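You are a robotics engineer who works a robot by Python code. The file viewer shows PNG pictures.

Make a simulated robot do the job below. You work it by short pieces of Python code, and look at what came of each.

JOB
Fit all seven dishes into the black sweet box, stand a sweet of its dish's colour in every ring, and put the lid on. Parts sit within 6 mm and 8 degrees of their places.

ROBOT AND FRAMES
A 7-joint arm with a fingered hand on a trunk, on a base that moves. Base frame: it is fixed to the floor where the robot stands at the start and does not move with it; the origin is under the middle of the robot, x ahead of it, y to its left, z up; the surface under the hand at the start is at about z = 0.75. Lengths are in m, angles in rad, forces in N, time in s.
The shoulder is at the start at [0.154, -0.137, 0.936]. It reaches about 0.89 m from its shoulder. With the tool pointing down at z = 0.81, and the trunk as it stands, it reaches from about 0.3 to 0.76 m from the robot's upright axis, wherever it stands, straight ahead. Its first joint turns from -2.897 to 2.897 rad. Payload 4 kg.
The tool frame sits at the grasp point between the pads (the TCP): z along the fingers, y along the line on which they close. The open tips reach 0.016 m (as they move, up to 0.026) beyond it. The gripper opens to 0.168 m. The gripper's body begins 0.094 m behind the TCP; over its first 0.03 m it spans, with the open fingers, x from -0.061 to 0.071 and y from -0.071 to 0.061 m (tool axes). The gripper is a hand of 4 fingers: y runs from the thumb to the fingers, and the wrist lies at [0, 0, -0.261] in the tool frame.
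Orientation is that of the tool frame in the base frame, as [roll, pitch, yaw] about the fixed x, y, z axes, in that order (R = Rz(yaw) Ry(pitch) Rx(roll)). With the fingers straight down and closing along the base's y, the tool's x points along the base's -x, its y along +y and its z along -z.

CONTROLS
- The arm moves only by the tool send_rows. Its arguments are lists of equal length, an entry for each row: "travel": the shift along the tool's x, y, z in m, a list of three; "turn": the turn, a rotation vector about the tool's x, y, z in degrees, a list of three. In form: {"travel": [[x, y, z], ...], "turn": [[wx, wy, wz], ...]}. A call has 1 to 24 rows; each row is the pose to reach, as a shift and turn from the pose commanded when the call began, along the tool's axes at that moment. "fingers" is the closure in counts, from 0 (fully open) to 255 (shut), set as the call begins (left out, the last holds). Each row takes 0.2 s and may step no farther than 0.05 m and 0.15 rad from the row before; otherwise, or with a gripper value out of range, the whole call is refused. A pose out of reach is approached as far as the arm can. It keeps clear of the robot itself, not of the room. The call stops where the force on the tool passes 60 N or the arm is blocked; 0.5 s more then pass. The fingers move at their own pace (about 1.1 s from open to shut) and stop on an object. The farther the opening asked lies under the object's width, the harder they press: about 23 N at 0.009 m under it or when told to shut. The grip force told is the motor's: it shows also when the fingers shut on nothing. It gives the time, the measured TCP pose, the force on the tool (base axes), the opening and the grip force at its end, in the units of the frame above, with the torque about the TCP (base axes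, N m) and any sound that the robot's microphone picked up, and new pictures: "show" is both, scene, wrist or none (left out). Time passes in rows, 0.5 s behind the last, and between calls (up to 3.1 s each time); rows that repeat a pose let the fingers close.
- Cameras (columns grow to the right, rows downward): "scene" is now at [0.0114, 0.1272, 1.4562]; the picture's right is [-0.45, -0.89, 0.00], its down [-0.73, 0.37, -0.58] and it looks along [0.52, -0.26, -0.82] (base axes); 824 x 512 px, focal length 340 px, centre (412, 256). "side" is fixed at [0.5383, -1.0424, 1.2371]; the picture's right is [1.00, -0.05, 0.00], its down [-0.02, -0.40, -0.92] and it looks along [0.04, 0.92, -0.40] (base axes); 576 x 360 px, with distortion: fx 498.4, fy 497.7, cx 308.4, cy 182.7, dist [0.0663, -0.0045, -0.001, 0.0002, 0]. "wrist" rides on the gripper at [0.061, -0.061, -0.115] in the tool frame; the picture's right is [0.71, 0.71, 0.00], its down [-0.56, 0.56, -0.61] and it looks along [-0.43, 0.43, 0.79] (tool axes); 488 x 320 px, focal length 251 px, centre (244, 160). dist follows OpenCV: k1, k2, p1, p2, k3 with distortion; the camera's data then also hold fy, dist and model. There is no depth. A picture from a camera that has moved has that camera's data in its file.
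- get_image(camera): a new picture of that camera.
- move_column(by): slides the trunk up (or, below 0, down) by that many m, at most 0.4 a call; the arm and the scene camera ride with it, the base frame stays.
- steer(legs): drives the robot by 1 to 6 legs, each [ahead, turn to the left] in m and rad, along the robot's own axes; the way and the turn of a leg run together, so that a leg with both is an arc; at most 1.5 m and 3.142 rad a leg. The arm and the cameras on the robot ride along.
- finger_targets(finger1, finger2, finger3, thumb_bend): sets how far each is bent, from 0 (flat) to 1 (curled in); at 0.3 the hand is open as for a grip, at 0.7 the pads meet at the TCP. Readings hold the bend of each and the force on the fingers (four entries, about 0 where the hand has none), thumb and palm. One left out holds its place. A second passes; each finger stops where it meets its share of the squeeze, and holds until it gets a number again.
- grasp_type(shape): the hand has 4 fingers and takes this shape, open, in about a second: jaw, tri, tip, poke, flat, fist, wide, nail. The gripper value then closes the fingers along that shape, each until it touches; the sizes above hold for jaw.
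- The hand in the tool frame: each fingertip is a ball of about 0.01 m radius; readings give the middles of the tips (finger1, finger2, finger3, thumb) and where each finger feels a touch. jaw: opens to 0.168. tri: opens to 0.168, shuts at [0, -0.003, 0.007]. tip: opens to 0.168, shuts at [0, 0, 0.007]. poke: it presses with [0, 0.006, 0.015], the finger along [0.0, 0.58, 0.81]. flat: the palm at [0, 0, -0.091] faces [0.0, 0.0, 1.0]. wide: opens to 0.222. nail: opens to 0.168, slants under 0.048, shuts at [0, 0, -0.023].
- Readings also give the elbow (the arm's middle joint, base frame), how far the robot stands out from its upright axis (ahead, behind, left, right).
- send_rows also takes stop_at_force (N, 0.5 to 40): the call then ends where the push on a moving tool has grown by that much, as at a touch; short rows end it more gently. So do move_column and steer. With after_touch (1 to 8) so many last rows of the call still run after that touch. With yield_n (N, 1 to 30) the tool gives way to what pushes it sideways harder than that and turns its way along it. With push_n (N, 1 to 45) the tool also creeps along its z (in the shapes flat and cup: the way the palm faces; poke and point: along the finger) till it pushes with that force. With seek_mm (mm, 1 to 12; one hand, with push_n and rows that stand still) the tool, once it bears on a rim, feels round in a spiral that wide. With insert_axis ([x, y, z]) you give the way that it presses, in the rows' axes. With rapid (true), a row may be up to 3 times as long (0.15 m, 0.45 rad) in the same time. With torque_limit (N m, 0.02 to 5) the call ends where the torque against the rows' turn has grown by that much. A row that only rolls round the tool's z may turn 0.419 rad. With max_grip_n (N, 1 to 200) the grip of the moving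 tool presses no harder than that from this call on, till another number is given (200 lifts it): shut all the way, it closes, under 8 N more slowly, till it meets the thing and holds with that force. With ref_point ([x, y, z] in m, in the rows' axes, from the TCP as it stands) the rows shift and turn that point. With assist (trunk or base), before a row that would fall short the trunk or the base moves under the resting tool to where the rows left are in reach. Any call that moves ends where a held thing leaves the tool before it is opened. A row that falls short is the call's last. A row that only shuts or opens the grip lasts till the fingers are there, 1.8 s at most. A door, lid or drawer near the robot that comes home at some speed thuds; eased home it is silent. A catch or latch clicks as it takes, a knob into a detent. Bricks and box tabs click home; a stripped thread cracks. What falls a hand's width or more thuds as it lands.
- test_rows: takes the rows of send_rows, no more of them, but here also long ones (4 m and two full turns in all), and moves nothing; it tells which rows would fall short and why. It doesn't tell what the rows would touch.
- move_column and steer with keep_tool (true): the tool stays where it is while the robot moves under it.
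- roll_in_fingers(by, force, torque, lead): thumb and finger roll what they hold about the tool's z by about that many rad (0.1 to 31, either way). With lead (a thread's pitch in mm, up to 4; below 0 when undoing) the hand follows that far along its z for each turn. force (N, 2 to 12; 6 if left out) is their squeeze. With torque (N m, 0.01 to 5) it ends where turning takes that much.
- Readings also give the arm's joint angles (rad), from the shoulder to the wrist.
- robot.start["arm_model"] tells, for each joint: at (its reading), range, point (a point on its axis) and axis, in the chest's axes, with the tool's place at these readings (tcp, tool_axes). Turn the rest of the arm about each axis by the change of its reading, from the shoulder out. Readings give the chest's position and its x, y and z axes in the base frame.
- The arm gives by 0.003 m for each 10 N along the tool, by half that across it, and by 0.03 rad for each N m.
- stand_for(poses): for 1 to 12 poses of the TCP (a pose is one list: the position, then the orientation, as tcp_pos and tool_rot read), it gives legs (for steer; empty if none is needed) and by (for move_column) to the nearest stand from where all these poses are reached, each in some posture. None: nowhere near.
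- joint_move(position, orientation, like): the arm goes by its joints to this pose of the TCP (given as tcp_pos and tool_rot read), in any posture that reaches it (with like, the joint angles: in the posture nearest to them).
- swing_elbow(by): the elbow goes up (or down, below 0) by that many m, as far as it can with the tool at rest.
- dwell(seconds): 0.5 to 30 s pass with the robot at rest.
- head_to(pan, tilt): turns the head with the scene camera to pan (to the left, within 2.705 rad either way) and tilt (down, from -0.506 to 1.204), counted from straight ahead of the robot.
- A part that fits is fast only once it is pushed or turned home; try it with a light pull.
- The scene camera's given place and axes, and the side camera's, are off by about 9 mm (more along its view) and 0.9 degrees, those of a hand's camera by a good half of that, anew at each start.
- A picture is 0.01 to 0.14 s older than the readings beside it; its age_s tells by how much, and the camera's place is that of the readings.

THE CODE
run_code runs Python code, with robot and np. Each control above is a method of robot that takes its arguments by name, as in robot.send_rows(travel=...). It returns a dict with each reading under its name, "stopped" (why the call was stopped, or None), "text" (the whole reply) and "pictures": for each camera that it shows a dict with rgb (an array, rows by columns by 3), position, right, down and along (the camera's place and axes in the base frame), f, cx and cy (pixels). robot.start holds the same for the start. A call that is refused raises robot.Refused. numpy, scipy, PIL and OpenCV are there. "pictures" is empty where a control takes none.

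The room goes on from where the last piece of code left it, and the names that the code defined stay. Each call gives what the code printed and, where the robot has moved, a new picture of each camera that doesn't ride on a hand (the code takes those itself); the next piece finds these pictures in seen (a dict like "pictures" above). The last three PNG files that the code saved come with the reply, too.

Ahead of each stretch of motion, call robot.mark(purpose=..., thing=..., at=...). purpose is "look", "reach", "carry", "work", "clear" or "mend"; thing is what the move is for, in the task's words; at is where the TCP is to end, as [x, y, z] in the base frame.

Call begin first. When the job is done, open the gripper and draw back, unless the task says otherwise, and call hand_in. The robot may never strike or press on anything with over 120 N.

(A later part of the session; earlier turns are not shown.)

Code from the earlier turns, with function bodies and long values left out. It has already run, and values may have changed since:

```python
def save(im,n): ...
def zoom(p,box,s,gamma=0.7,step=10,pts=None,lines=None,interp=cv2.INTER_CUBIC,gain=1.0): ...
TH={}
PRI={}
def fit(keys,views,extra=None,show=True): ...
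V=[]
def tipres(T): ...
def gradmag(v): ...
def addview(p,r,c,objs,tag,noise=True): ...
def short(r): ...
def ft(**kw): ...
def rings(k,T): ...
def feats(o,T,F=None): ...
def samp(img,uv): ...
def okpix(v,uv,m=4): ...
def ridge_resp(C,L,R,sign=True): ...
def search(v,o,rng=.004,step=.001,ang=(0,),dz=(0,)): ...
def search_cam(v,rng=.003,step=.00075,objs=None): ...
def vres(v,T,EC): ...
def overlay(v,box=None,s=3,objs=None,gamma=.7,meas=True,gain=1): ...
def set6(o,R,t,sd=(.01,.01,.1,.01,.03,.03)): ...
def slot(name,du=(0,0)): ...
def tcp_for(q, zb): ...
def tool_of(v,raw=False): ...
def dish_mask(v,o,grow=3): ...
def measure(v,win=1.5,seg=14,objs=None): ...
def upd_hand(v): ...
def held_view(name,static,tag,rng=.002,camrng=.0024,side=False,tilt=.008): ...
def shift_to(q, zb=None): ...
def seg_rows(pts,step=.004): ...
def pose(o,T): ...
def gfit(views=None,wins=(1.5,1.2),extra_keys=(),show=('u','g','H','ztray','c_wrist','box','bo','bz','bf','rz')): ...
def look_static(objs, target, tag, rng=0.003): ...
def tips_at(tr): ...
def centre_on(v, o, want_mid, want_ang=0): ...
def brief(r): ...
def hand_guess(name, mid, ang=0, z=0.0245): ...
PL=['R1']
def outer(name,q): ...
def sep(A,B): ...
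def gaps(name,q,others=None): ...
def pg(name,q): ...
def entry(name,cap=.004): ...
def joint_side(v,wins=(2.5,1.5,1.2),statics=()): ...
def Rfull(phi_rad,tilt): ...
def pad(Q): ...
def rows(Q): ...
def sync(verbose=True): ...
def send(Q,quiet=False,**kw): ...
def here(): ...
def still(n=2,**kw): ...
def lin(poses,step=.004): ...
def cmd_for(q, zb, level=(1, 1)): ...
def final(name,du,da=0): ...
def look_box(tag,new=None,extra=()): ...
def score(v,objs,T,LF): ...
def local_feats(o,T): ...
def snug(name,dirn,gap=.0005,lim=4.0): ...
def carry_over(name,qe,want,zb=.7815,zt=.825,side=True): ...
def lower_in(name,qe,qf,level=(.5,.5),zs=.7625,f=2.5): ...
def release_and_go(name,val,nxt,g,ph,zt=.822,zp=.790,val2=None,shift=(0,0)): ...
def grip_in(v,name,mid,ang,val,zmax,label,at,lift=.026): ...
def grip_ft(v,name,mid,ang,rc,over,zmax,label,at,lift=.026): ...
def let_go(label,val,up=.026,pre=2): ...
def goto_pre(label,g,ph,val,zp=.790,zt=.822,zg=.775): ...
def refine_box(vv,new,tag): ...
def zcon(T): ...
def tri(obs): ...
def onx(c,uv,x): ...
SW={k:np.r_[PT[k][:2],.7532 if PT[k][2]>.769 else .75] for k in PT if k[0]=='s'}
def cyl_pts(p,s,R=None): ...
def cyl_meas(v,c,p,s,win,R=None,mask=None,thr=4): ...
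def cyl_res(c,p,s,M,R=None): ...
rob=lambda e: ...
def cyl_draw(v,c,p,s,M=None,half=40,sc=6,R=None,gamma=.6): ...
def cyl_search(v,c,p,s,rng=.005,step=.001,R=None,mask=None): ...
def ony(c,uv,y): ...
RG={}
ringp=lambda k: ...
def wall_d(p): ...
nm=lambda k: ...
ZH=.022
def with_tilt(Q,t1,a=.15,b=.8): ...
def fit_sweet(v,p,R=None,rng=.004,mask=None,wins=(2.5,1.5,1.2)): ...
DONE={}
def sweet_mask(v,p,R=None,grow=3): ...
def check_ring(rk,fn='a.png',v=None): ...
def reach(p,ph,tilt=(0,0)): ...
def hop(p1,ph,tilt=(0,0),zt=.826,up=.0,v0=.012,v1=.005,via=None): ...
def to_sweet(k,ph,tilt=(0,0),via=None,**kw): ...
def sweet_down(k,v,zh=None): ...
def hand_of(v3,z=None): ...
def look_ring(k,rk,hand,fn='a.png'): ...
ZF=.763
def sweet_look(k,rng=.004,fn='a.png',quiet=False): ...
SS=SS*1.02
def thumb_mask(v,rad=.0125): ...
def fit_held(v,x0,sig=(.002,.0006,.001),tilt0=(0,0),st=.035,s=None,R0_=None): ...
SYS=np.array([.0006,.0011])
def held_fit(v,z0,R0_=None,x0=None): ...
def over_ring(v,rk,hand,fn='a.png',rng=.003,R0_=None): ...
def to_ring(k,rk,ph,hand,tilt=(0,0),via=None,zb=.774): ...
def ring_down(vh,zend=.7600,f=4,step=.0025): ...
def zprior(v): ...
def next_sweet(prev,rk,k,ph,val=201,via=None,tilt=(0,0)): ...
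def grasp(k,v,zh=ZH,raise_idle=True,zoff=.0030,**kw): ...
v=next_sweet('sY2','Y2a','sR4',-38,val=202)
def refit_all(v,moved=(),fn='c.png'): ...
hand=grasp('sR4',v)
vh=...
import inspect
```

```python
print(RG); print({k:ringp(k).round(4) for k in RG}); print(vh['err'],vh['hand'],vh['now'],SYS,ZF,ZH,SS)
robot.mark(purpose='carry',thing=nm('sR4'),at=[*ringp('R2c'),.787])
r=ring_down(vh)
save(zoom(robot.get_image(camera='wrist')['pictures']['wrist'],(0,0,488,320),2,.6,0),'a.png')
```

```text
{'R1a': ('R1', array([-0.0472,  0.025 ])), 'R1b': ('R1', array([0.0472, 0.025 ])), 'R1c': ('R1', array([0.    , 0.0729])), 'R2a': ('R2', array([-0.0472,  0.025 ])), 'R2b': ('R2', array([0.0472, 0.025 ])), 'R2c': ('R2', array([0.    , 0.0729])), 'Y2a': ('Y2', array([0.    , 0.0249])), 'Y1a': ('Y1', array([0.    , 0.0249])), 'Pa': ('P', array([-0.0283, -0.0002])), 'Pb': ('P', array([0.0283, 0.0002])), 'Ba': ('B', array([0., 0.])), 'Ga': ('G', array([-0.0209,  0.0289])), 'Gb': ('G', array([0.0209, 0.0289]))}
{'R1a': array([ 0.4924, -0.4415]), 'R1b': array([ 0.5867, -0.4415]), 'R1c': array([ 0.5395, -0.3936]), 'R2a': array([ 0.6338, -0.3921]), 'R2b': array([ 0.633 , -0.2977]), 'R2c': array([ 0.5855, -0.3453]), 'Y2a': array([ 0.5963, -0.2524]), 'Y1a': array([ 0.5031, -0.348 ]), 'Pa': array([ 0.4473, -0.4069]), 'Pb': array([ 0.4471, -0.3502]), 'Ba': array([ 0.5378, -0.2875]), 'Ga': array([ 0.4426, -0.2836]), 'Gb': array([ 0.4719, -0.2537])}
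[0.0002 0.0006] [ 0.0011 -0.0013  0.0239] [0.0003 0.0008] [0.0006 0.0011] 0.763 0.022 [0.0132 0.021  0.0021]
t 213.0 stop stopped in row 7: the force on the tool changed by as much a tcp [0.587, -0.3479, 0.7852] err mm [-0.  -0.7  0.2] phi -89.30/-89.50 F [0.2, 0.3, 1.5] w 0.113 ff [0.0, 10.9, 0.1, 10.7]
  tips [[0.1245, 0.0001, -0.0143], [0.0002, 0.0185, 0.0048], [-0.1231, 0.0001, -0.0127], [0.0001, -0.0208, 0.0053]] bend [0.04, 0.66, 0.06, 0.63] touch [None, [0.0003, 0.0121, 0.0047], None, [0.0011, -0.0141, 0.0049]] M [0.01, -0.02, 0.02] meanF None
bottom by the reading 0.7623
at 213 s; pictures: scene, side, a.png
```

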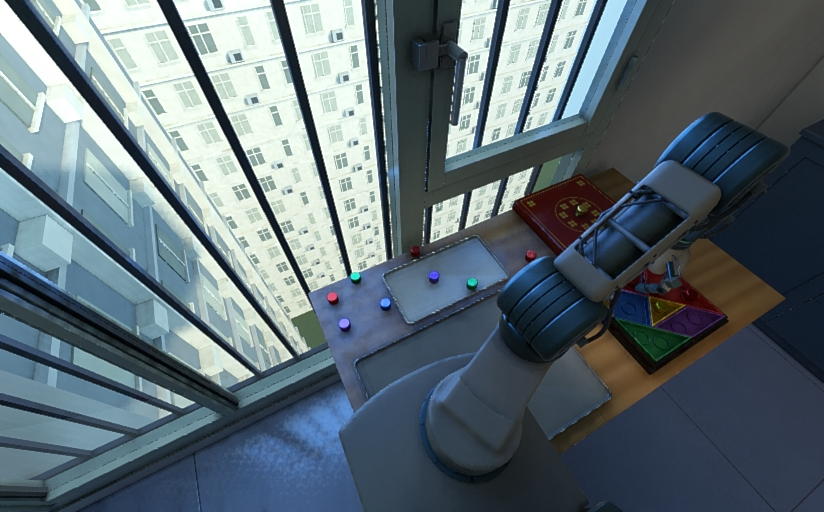

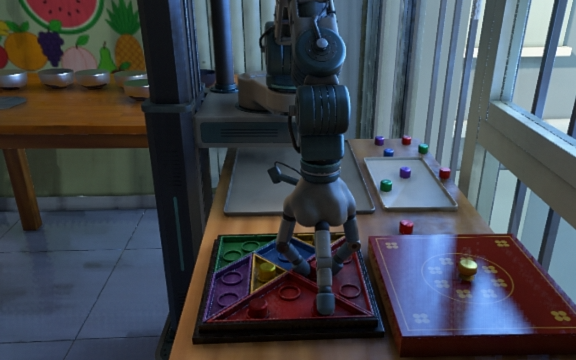

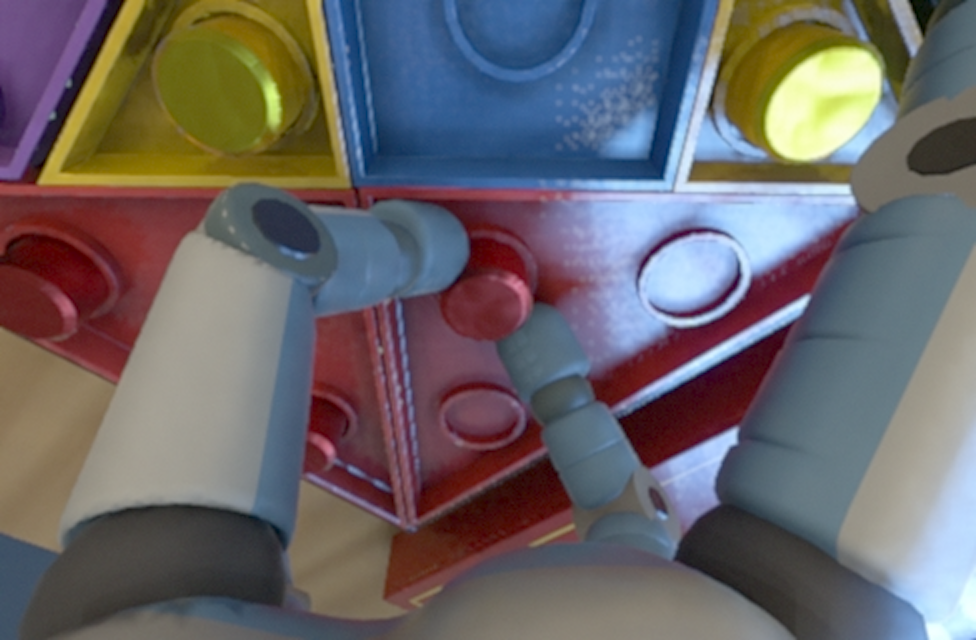

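```python
v=next_sweet('sR4','R2c','sR1',-180)
```

```text
t 215.1 stop  tcp [0.5878, -0.3463, 0.8141] err mm [ 0.8  0.9 -0.9] phi -89.30/-89.50 F [-0.3, 0.9, -0.9] w 0.0362 ff [0.1, 0.0, 0.0, 0.1]
  tips [[0.1244, -0.0005, -0.0123], [-0.0002, 0.0278, 0.0065], [-0.1231, 0.0001, -0.0127], [0.0002, -0.0268, 0.0059]] bend [0.04, 0.62, 0.05, 0.61] touch None M [0.04, 0.0, 0.0] meanF None
R2c sweet - ring mm [-0.5  0.3] n 23 rms 0.96 dish moved [-0.1  0.2 -0.1]
t 218.5 stop  tcp [0.7721, -0.1797, 0.7918] err mm [ 1.1  0.9 -0.2] phi -180.11/-180.00 F [0.4, 0.5, -0.8] w 0.0362 ff [0.1, 0.0, 0.1, 0.1]
  tips [[0.1244, -0.0005, -0.0123], [-0.0002, 0.0278, 0.0065], [-0.1231, 0.0001, -0.0127], [0.0002, -0.0268, 0.0059]] bend [0.04, 0.62, 0.05, 0.61] touch None M [-0.02, 0.0, -0.01] meanF None
sR1 at [ 0.7692 -0.1799  0.7455] in tool [ 0.3 -0.1 28.1] n 21 rms 0.55 tool-cmd [-2.1  0.4 -0.4]
at 219 s; pictures: scene, side, b.png, a.png, c.png
```

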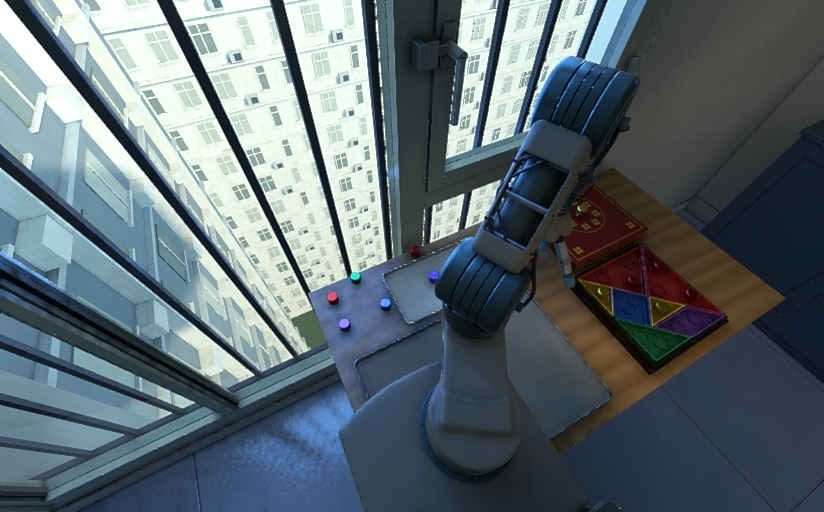

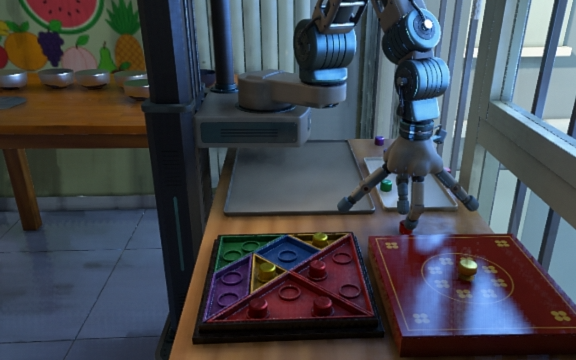

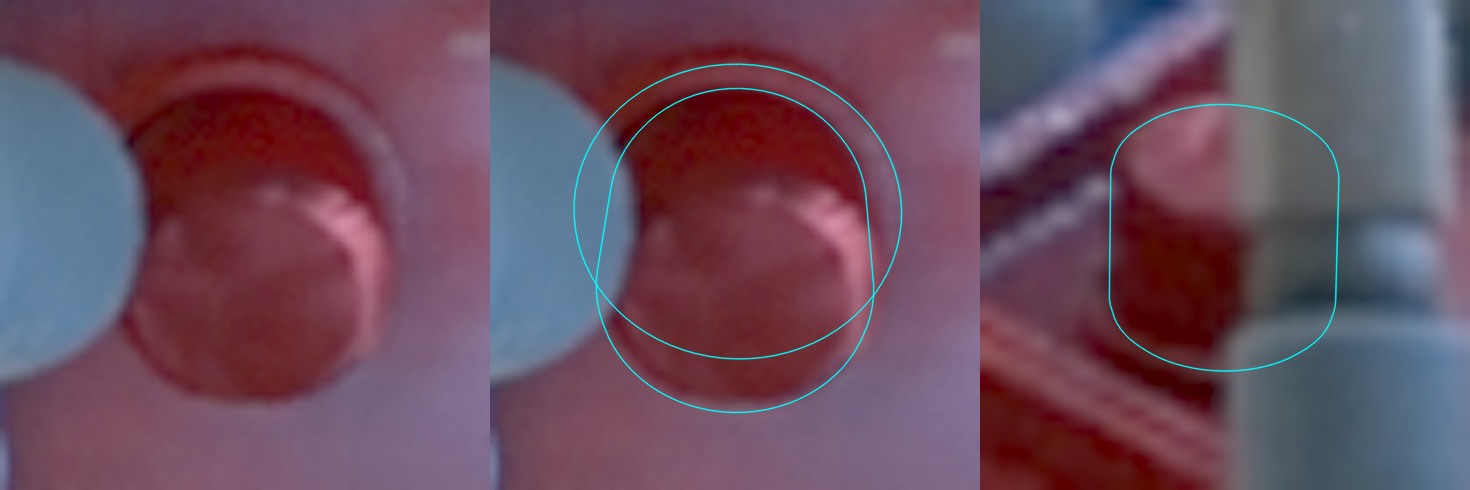

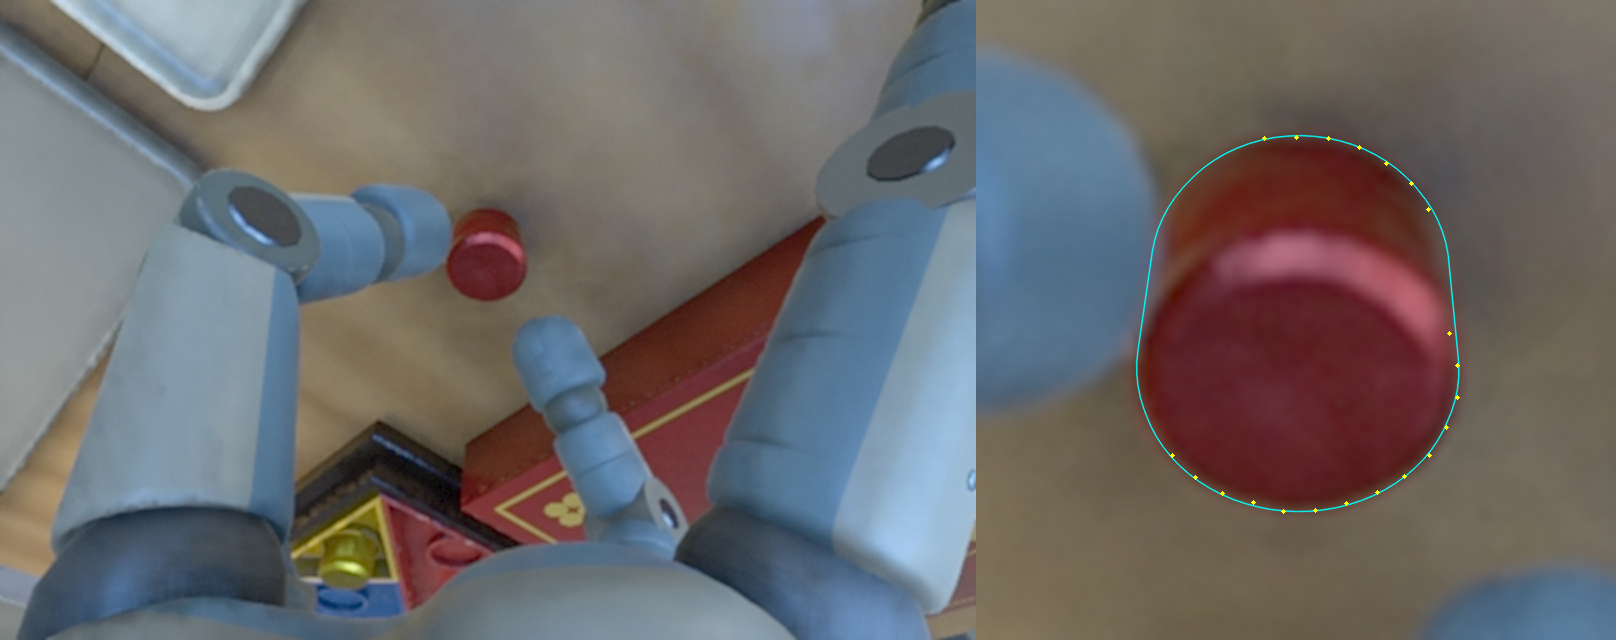

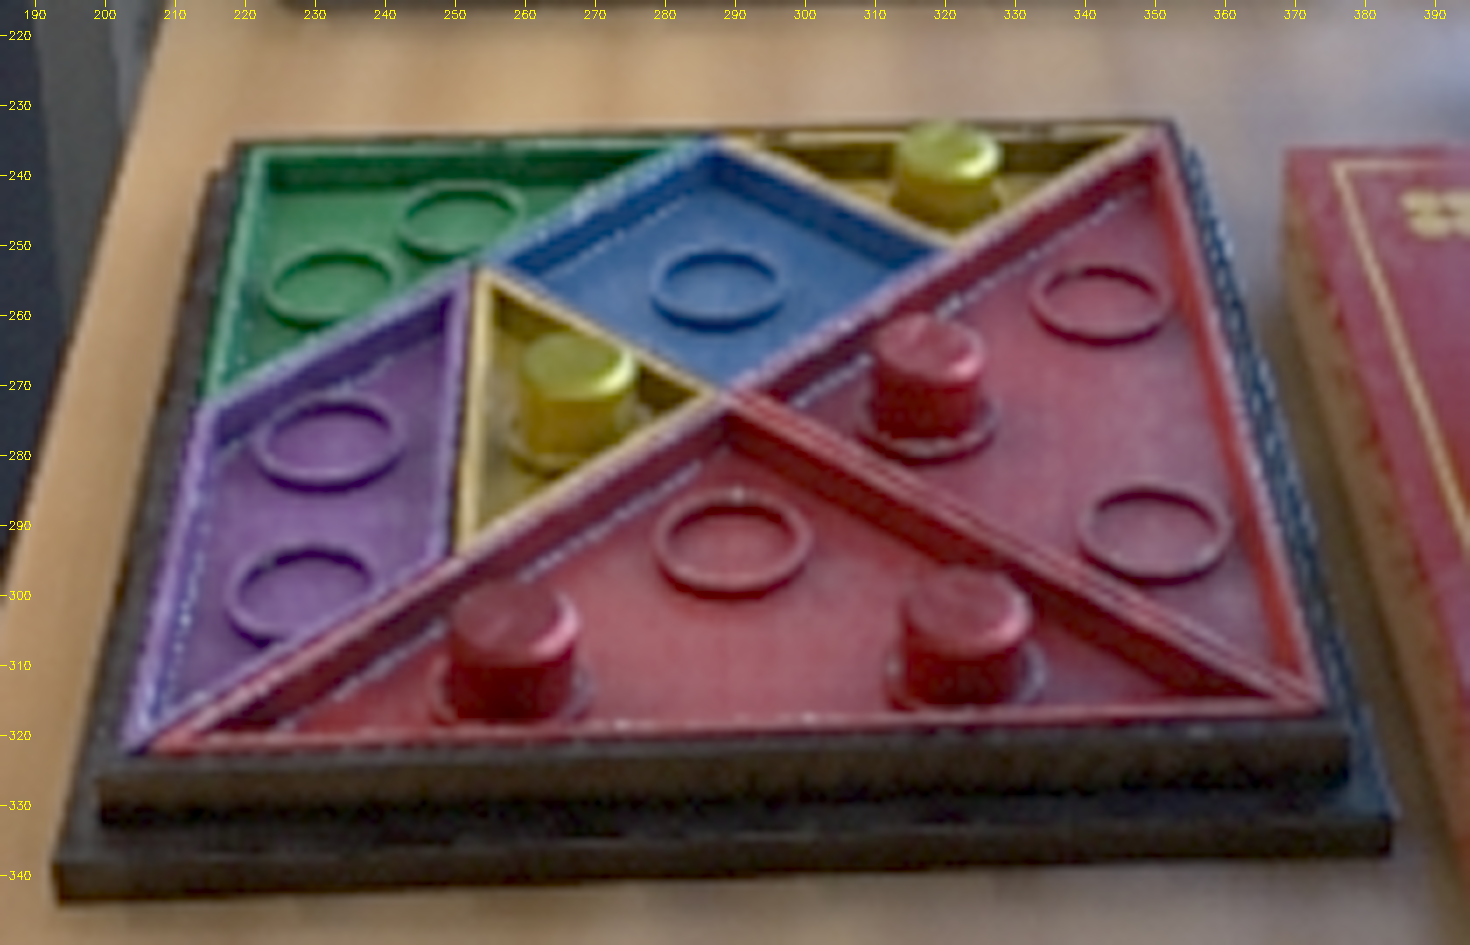

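```python
src=inspect.getsource(grasp).replace('finger1=.03,finger3=.03','finger1=IDLE,finger3=IDLE'); exec(src); IDLE=.0
hand=grasp('sR1',v)
if hand is not None:
    r=to_ring('sR1','R2a',-170,hand)
    if not r['stopped']: vh=look_ring('sR1','R2a',hand)
```

```text
t 219.8 stop  tcp [0.7707, -0.1812, 0.7699] err mm [-0.5 -0.8 -1.1] phi -180.11/-180.00 F [1.2, 0.2, 0.7] w 0.0362 ff [0.0, 0.0, 0.0, 0.0]
sR1 at [ 0.7703 -0.1793  0.7465] in tool [ 0.6 -1.2  7.5] n 20 rms 0.65 tool-cmd [-1.6 -0.2  1. ]
t 221.3 stop  tcp [0.7706, -0.1813, 0.7699] err mm [-0.6 -0.9 -1.1] phi -180.11/-180.00 F [-0.6, -0.8, 0.9] w 0.027 ff [0.0, 10.1, 0.0, 10.2]
t 222.2 stop  tcp [0.7706, -0.1813, 0.7699] err mm [-0.6 -0.9 -1.1] phi -180.11/-180.00 F [-0.8, -0.5, 0.9] w 0.1149 ff [0.1, 9.8, 0.1, 9.9]
  tips [[0.1266, -0.0004, -0.0144], [-0.0001, 0.0191, 0.0051], [-0.1253, 0.0007, -0.0145], [-0.0001, -0.0196, 0.0055]] bend [0.0, 0.66, 0.04, 0.64] touch [None, [0.0019, 0.0131, 0.0049], None, [0.001, -0.014, 0.0061]] M [0.01, -0.01, 0.0] meanF [0.42, 0.07, -0.24]
held [ 1.2 -0.4 24.5] tilt [ 1.  -0.5] tips mid -0.4 n 26 rms px 0.28
t 224.7 stop  tcp [0.6326, -0.3954, 0.7978] err mm [ 0.7 -1.9 -0.7] phi -170.20/-170.00 F [0.0, 0.1, -0.2] w 0.1148 ff [0.1, 9.5, 0.0, 9.6]
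  tips [[0.1266, -0.0004, -0.0144], [-0.0002, 0.0192, 0.005], [-0.1242, -0.0004, -0.0129], [-0.0001, -0.0196, 0.0055]] bend [0.0, 0.66, 0.05, 0.64] touch [None, [0.0011, 0.0136, 0.0051], None, [0.001, -0.0138, 0.0052]] M [0.0, -0.01, 0.01] meanF None
held [ 1.7 -0.4 24.3] tilt [ 0.5 -0.2] tips mid -0.2 n 18 rms px 0.14
reg 5.72 58 dish moved [-0.3 -0.5  0.4] tool-cmd [ 0.  -0.9  0.3] tool-reading [-0.7  1. ]
ring-sweet now [0.2 1.3] correct by [0.3 0.1] bottom z 0.7744
at 225 s; pictures: scene, side, b.png, a.png
```

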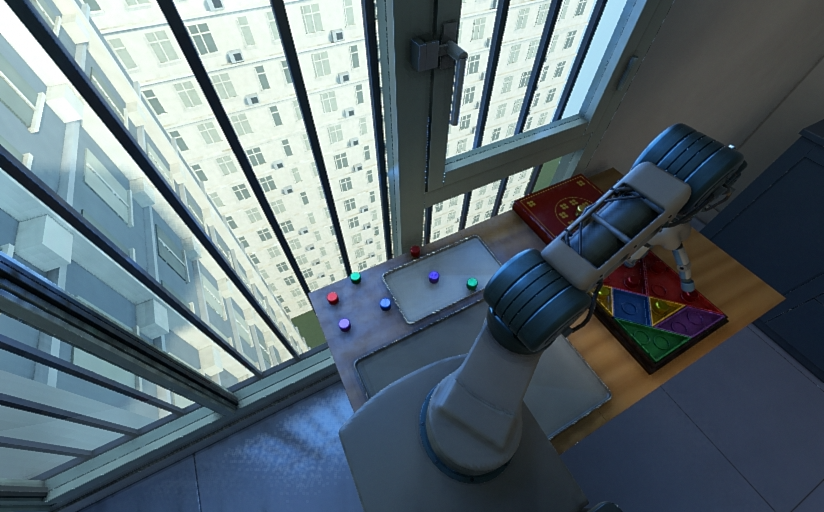

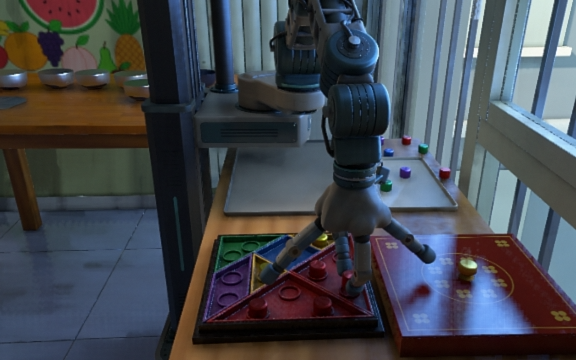

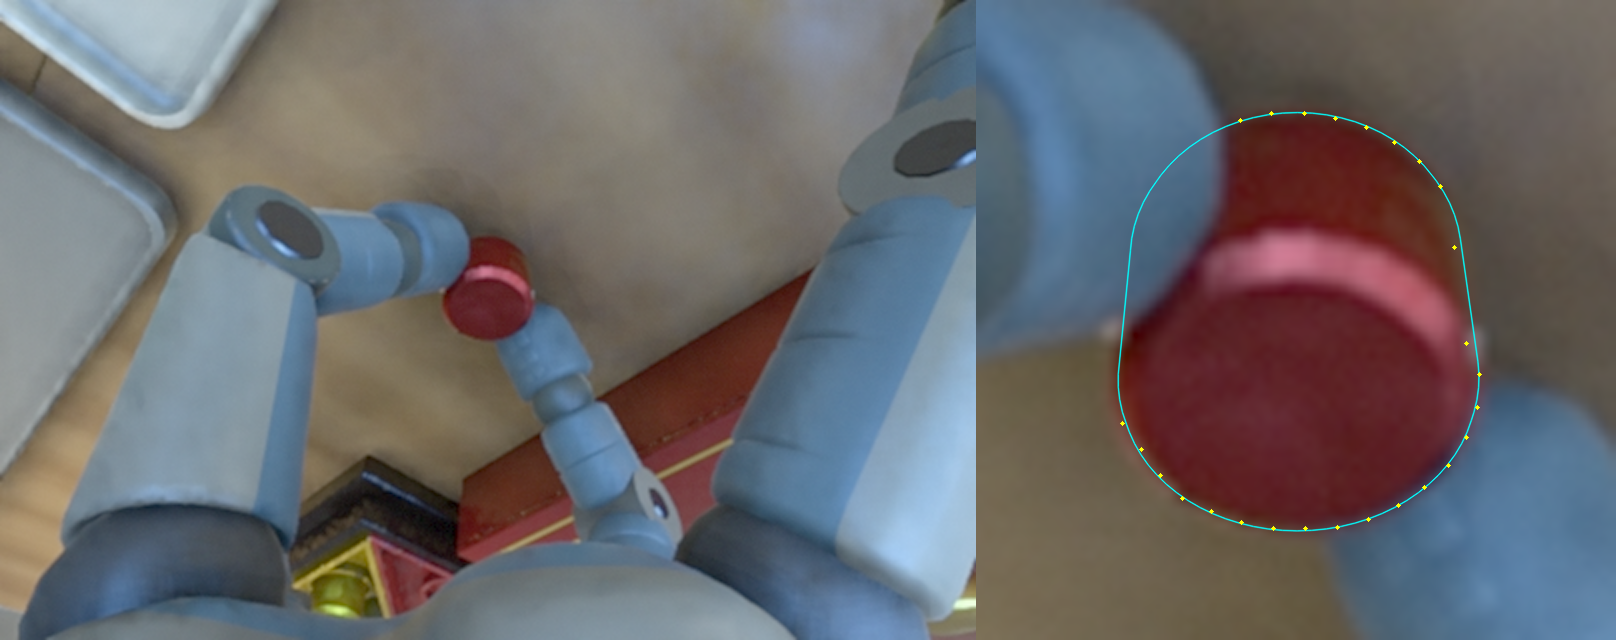

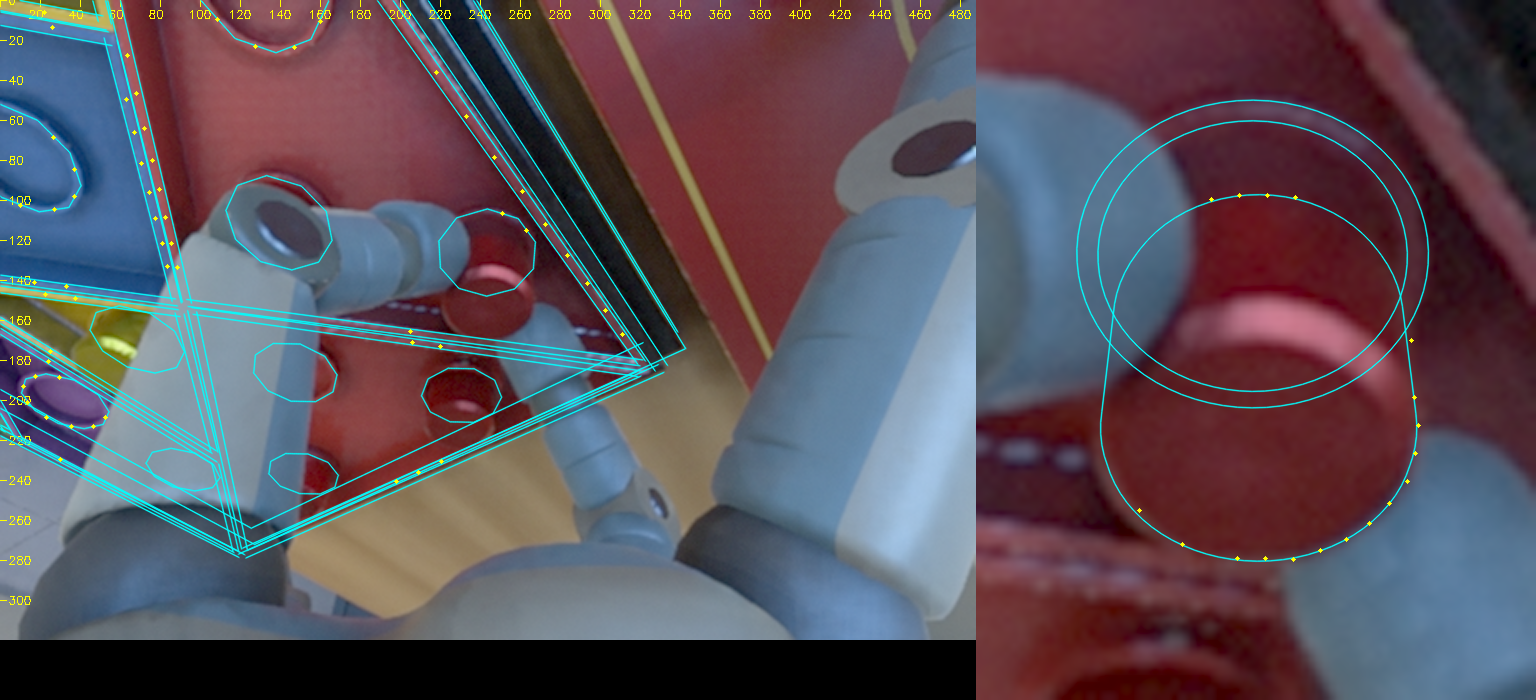

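```python
r=ring_down(vh)
# way to the far-left red sweet, tested only
print(reach([.892,.3385,.792],-90)); print(reach([.892,.3385,.771],-90))
```

```text
t 226.9 stop stopped in row 7: the force on the tool changed by as much a tcp [0.6318, -0.3936, 0.7855] err mm [-0.5  0.   0.4] phi -170.20/-170.00 F [0.7, 0.0, 1.7] w 0.1146 ff [0.0, 10.4, 0.0, 10.3]
  tips [[0.1266, -0.0004, -0.0144], [-0.0002, 0.0192, 0.005], [-0.1242, -0.0004, -0.0129], [-0.0001, -0.0196, 0.0055]] bend [0.0, 0.66, 0.05, 0.64] touch [None, [0.0014, 0.0137, 0.0048], None, [0.0011, -0.0142, 0.0062]] M [0.03, 0.02, 0.0] meanF None
bottom by the reading 0.7621
every row is in reach
fingertips at the last pose, as now bent (base frame): [[0.892, 0.465, 0.808], [0.911, 0.339, 0.788], [0.892, 0.215, 0.806], [0.872, 0.339, 0.787]]
every row is in reach
fingertips at the last pose, as now bent (base frame): [[0.892, 0.465, 0.787], [0.911, 0.339, 0.767], [0.892, 0.215, 0.785], [0.872, 0.339, 0.766]]
at 227 s; pictures: scene, side
```

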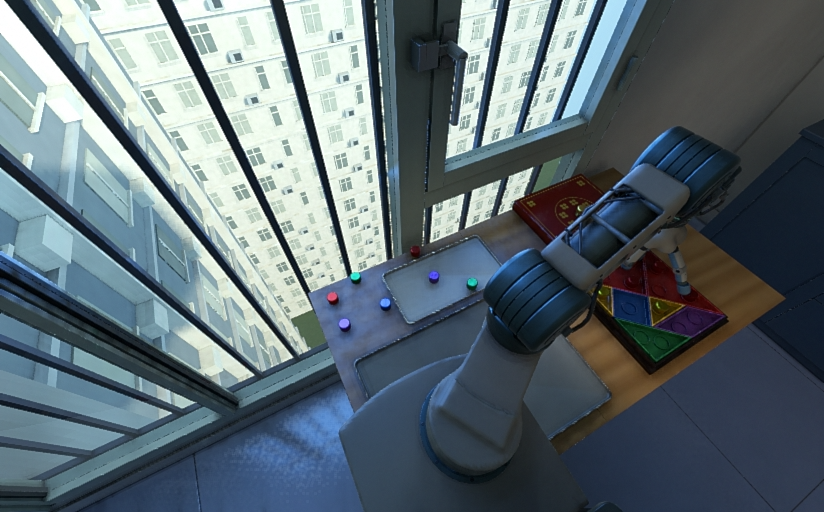

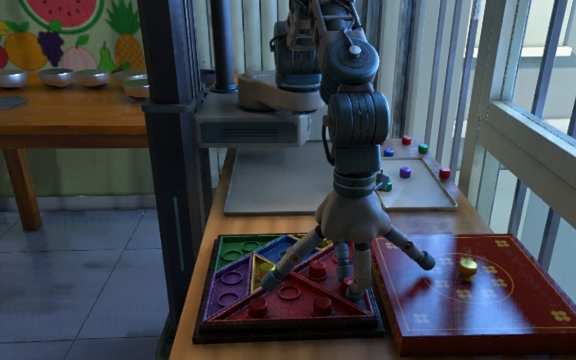

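```python
v=next_sweet('sR1','R2a','sG1',-180)
```

```text
t 229.1 stop  tcp [0.6322, -0.3938, 0.8157] err mm [-0.1 -0.2  0.6] phi -170.20/-170.00 F [-0.4, -0.7, -0.3] w 0.0351 ff [0.1, 0.0, 0.0, 0.0]
  tips [[0.123, 0.0008, -0.0137], [-0.0002, 0.0272, 0.0059], [-0.1248, -0.0001, -0.0141], [-0.0001, -0.027, 0.0063]] bend [0.04, 0.62, 0.05, 0.62] touch None M [0.02, 0.0, 0.02] meanF None
R2a sweet - ring mm [ 0.8 -0.1] n 14 rms 0.51 dish moved [-0.1  0.   0.2]
t 232.1 stop  tcp [0.7694, 0.0108, 0.796] err mm [ 1.2  0.3 -0.2] phi -180.06/-180.00 F [0.1, -0.1, 0.0] w 0.0351 ff [0.1, 0.0, 0.0, 0.1]
  tips [[0.123, 0.0008, -0.0137], [-0.0002, 0.0272, 0.0059], [-0.1248, -0.0001, -0.0141], [-0.0001, -0.027, 0.0063]] bend [0.04, 0.62, 0.05, 0.62] touch None M [0.05, 0.01, 0.02] meanF None
sG1 at [0.7686 0.0115 0.7511] in tool [ 1.7 -0.5 28.7] n 24 rms 0.66 tool-cmd [-1.1  0.5  1.7]
at 232 s; pictures: scene, side, b.png, a.png, c.png
```

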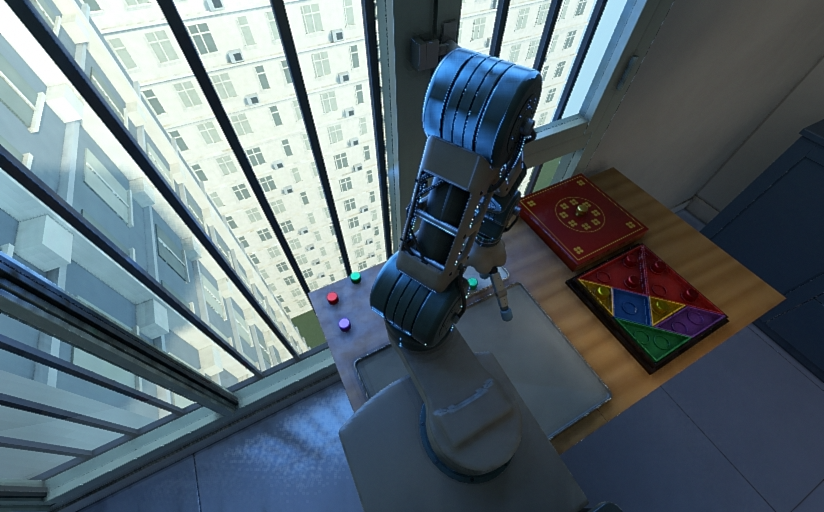

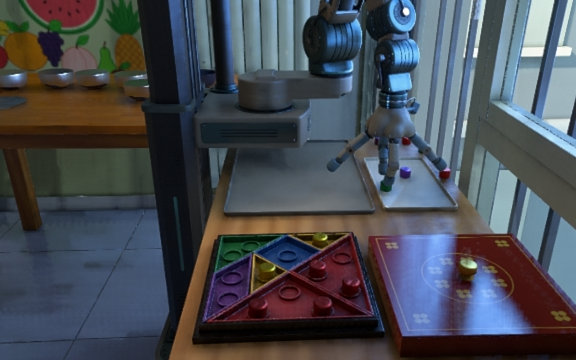

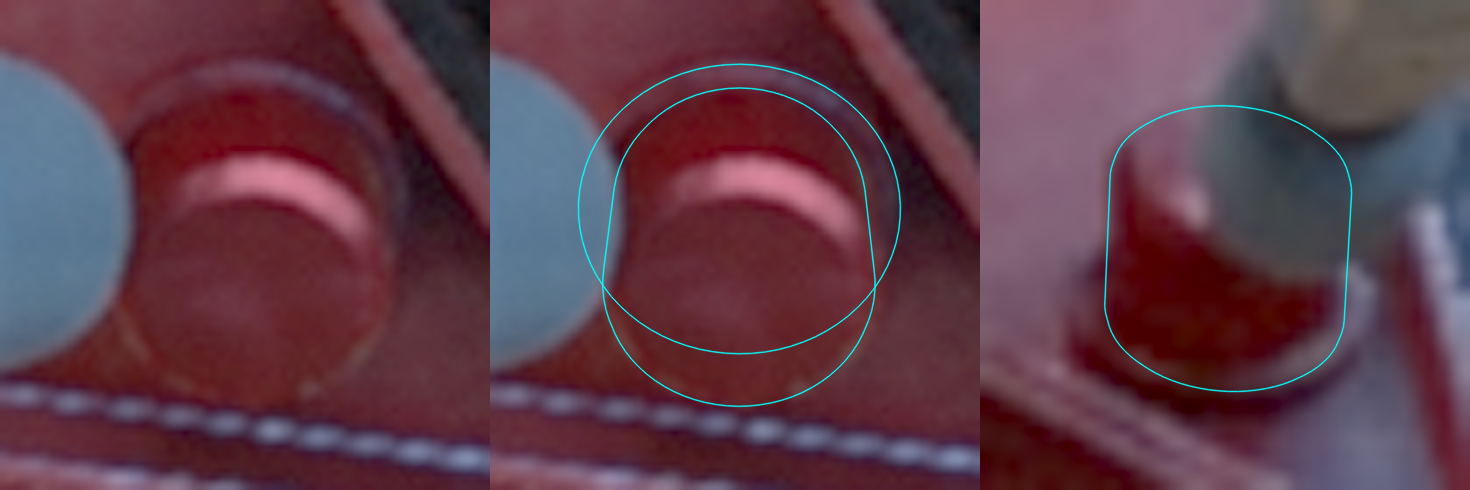

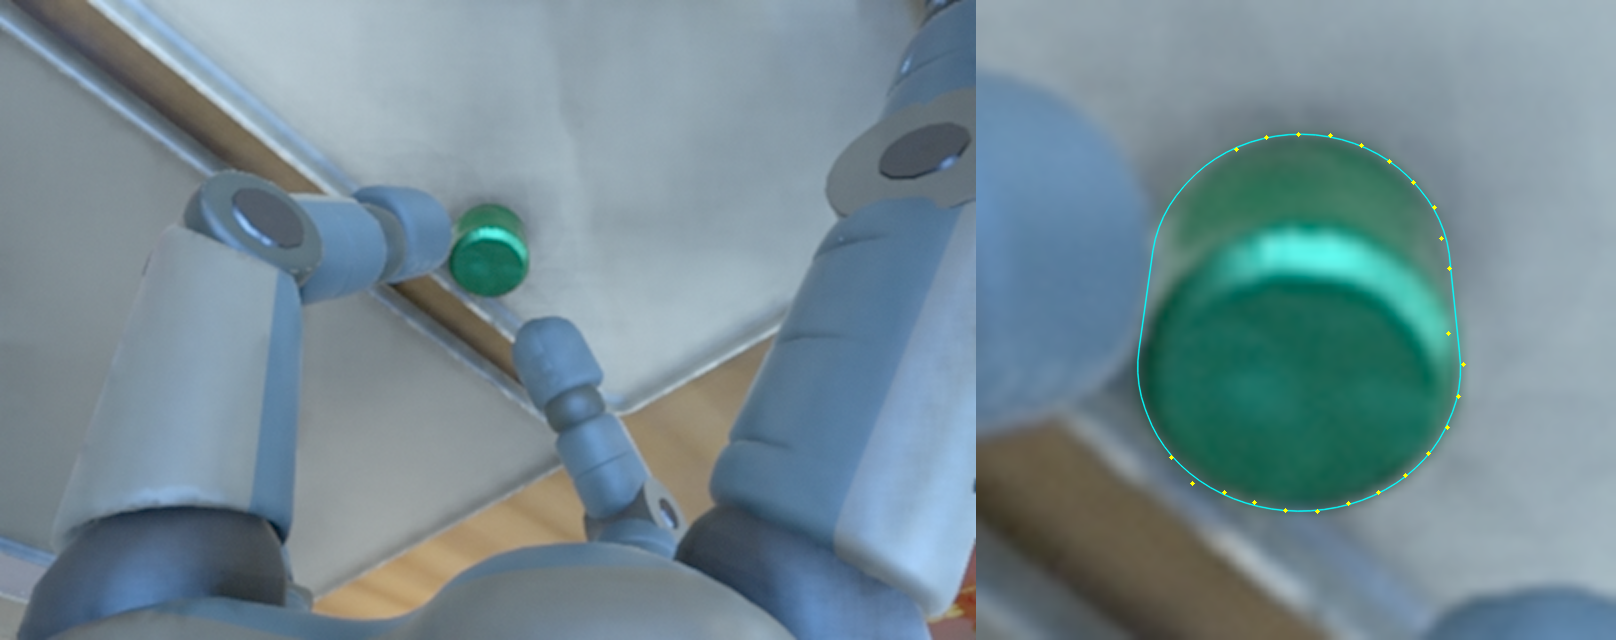

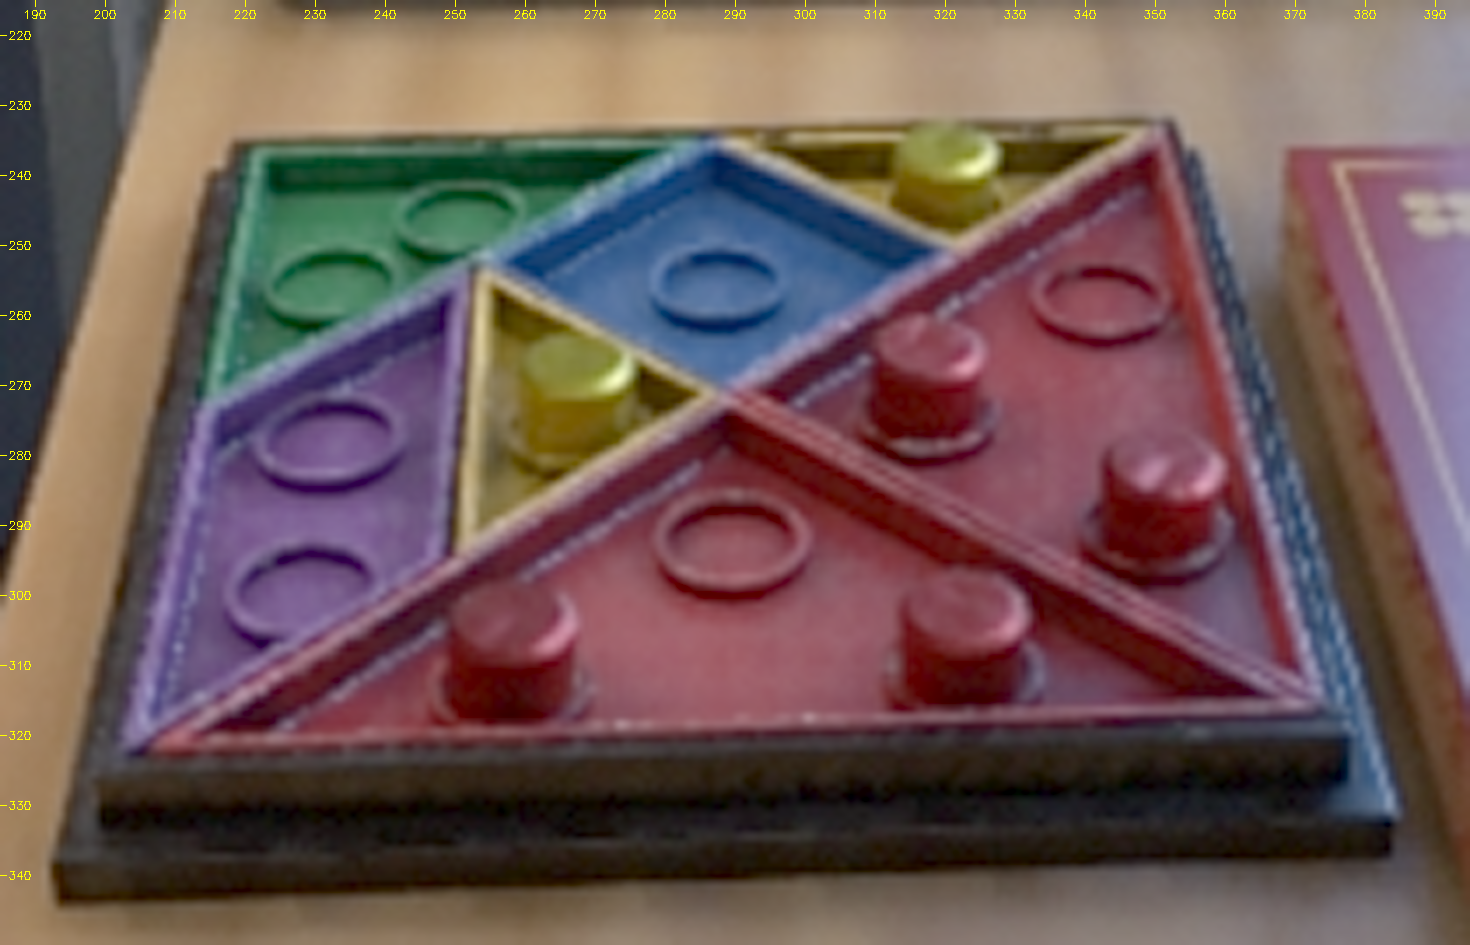

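```python
IDLE=.02
hand=grasp('sG1',v)
if hand is not None:
    r=to_ring('sG1','Ga',-194,hand)
    if not r['stopped']: vh=look_ring('sG1','Ga',hand)
```

```text
t 233.3 stop  tcp [0.7699, 0.0117, 0.7757] err mm [0.4 0.7 0.5] phi -180.06/-180.00 F [-0.2, 0.0, -0.2] w 0.0351 ff [0.0, 0.0, 0.0, 0.1]
sG1 at [0.7679 0.0113 0.7513] in tool [ 0.9 -0.   7.8] n 21 rms 0.67 tool-cmd [-2.5  0.2  1.9]
t 234.8 stop  tcp [0.7699, 0.0115, 0.7758] err mm [0.4 0.5 0.6] phi -180.06/-180.00 F [-0.1, 0.1, -0.7] w 0.0264 ff [0.0, 8.9, 0.1, 8.8]
t 235.7 stop  tcp [0.7699, 0.0115, 0.7758] err mm [0.4 0.5 0.6] phi -180.06/-180.00 F [-0.5, 0.2, 0.4] w 0.1135 ff [0.0, 8.2, 0.1, 8.2]
  tips [[0.126, 0.0004, -0.0141], [-0.0001, 0.0208, 0.0059], [-0.1252, -0.0001, -0.0142], [-0.0002, -0.0188, 0.0054]] bend [0.0, 0.65, 0.04, 0.65] touch [None, [0.0, 0.0137, 0.0055], None, [0.0004, -0.0119, 0.0055]] M [0.0, -0.01, -0.04] meanF [0.05, 0.33, -0.03]
held [ 0.7  0.4 25.2] tilt [ 0.7 -0.2] tips mid 0.9 n 23 rms px 0.28
t 238.9 stop  tcp [0.4406, -0.285, 0.7988] err mm [-0.8 -0.9 -0.4] phi -193.87/-194.00 F [0.4, 0.2, -1.0] w 0.1141 ff [0.0, 8.1, 0.0, 8.1]
  tips [[0.1259, 0.0005, -0.0148], [-0.0001, 0.0204, 0.0063], [-0.1263, 0.0001, -0.0145], [-0.0002, -0.0188, 0.0054]] bend [0.0, 0.65, 0.01, 0.65] touch [None, [0.0004, 0.014, 0.0063], None, [0.0004, -0.0116, 0.0061]] M [0.0, 0.01, -0.02] meanF None
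held [ 1.2  0.5 25.1] tilt [0.2 0.1] tips mid 1.0 n 19 rms px 0.59
reg 7.4 84 dish moved [ 0.   0.2 -0.2] tool-cmd [-0.2 -0.7  1. ] tool-reading [0.6 0.2]
ring-sweet now [0.5 2.2] correct by [0.  1.4] bottom z 0.7750
at 239 s; pictures: scene, side, b.png, a.png
```

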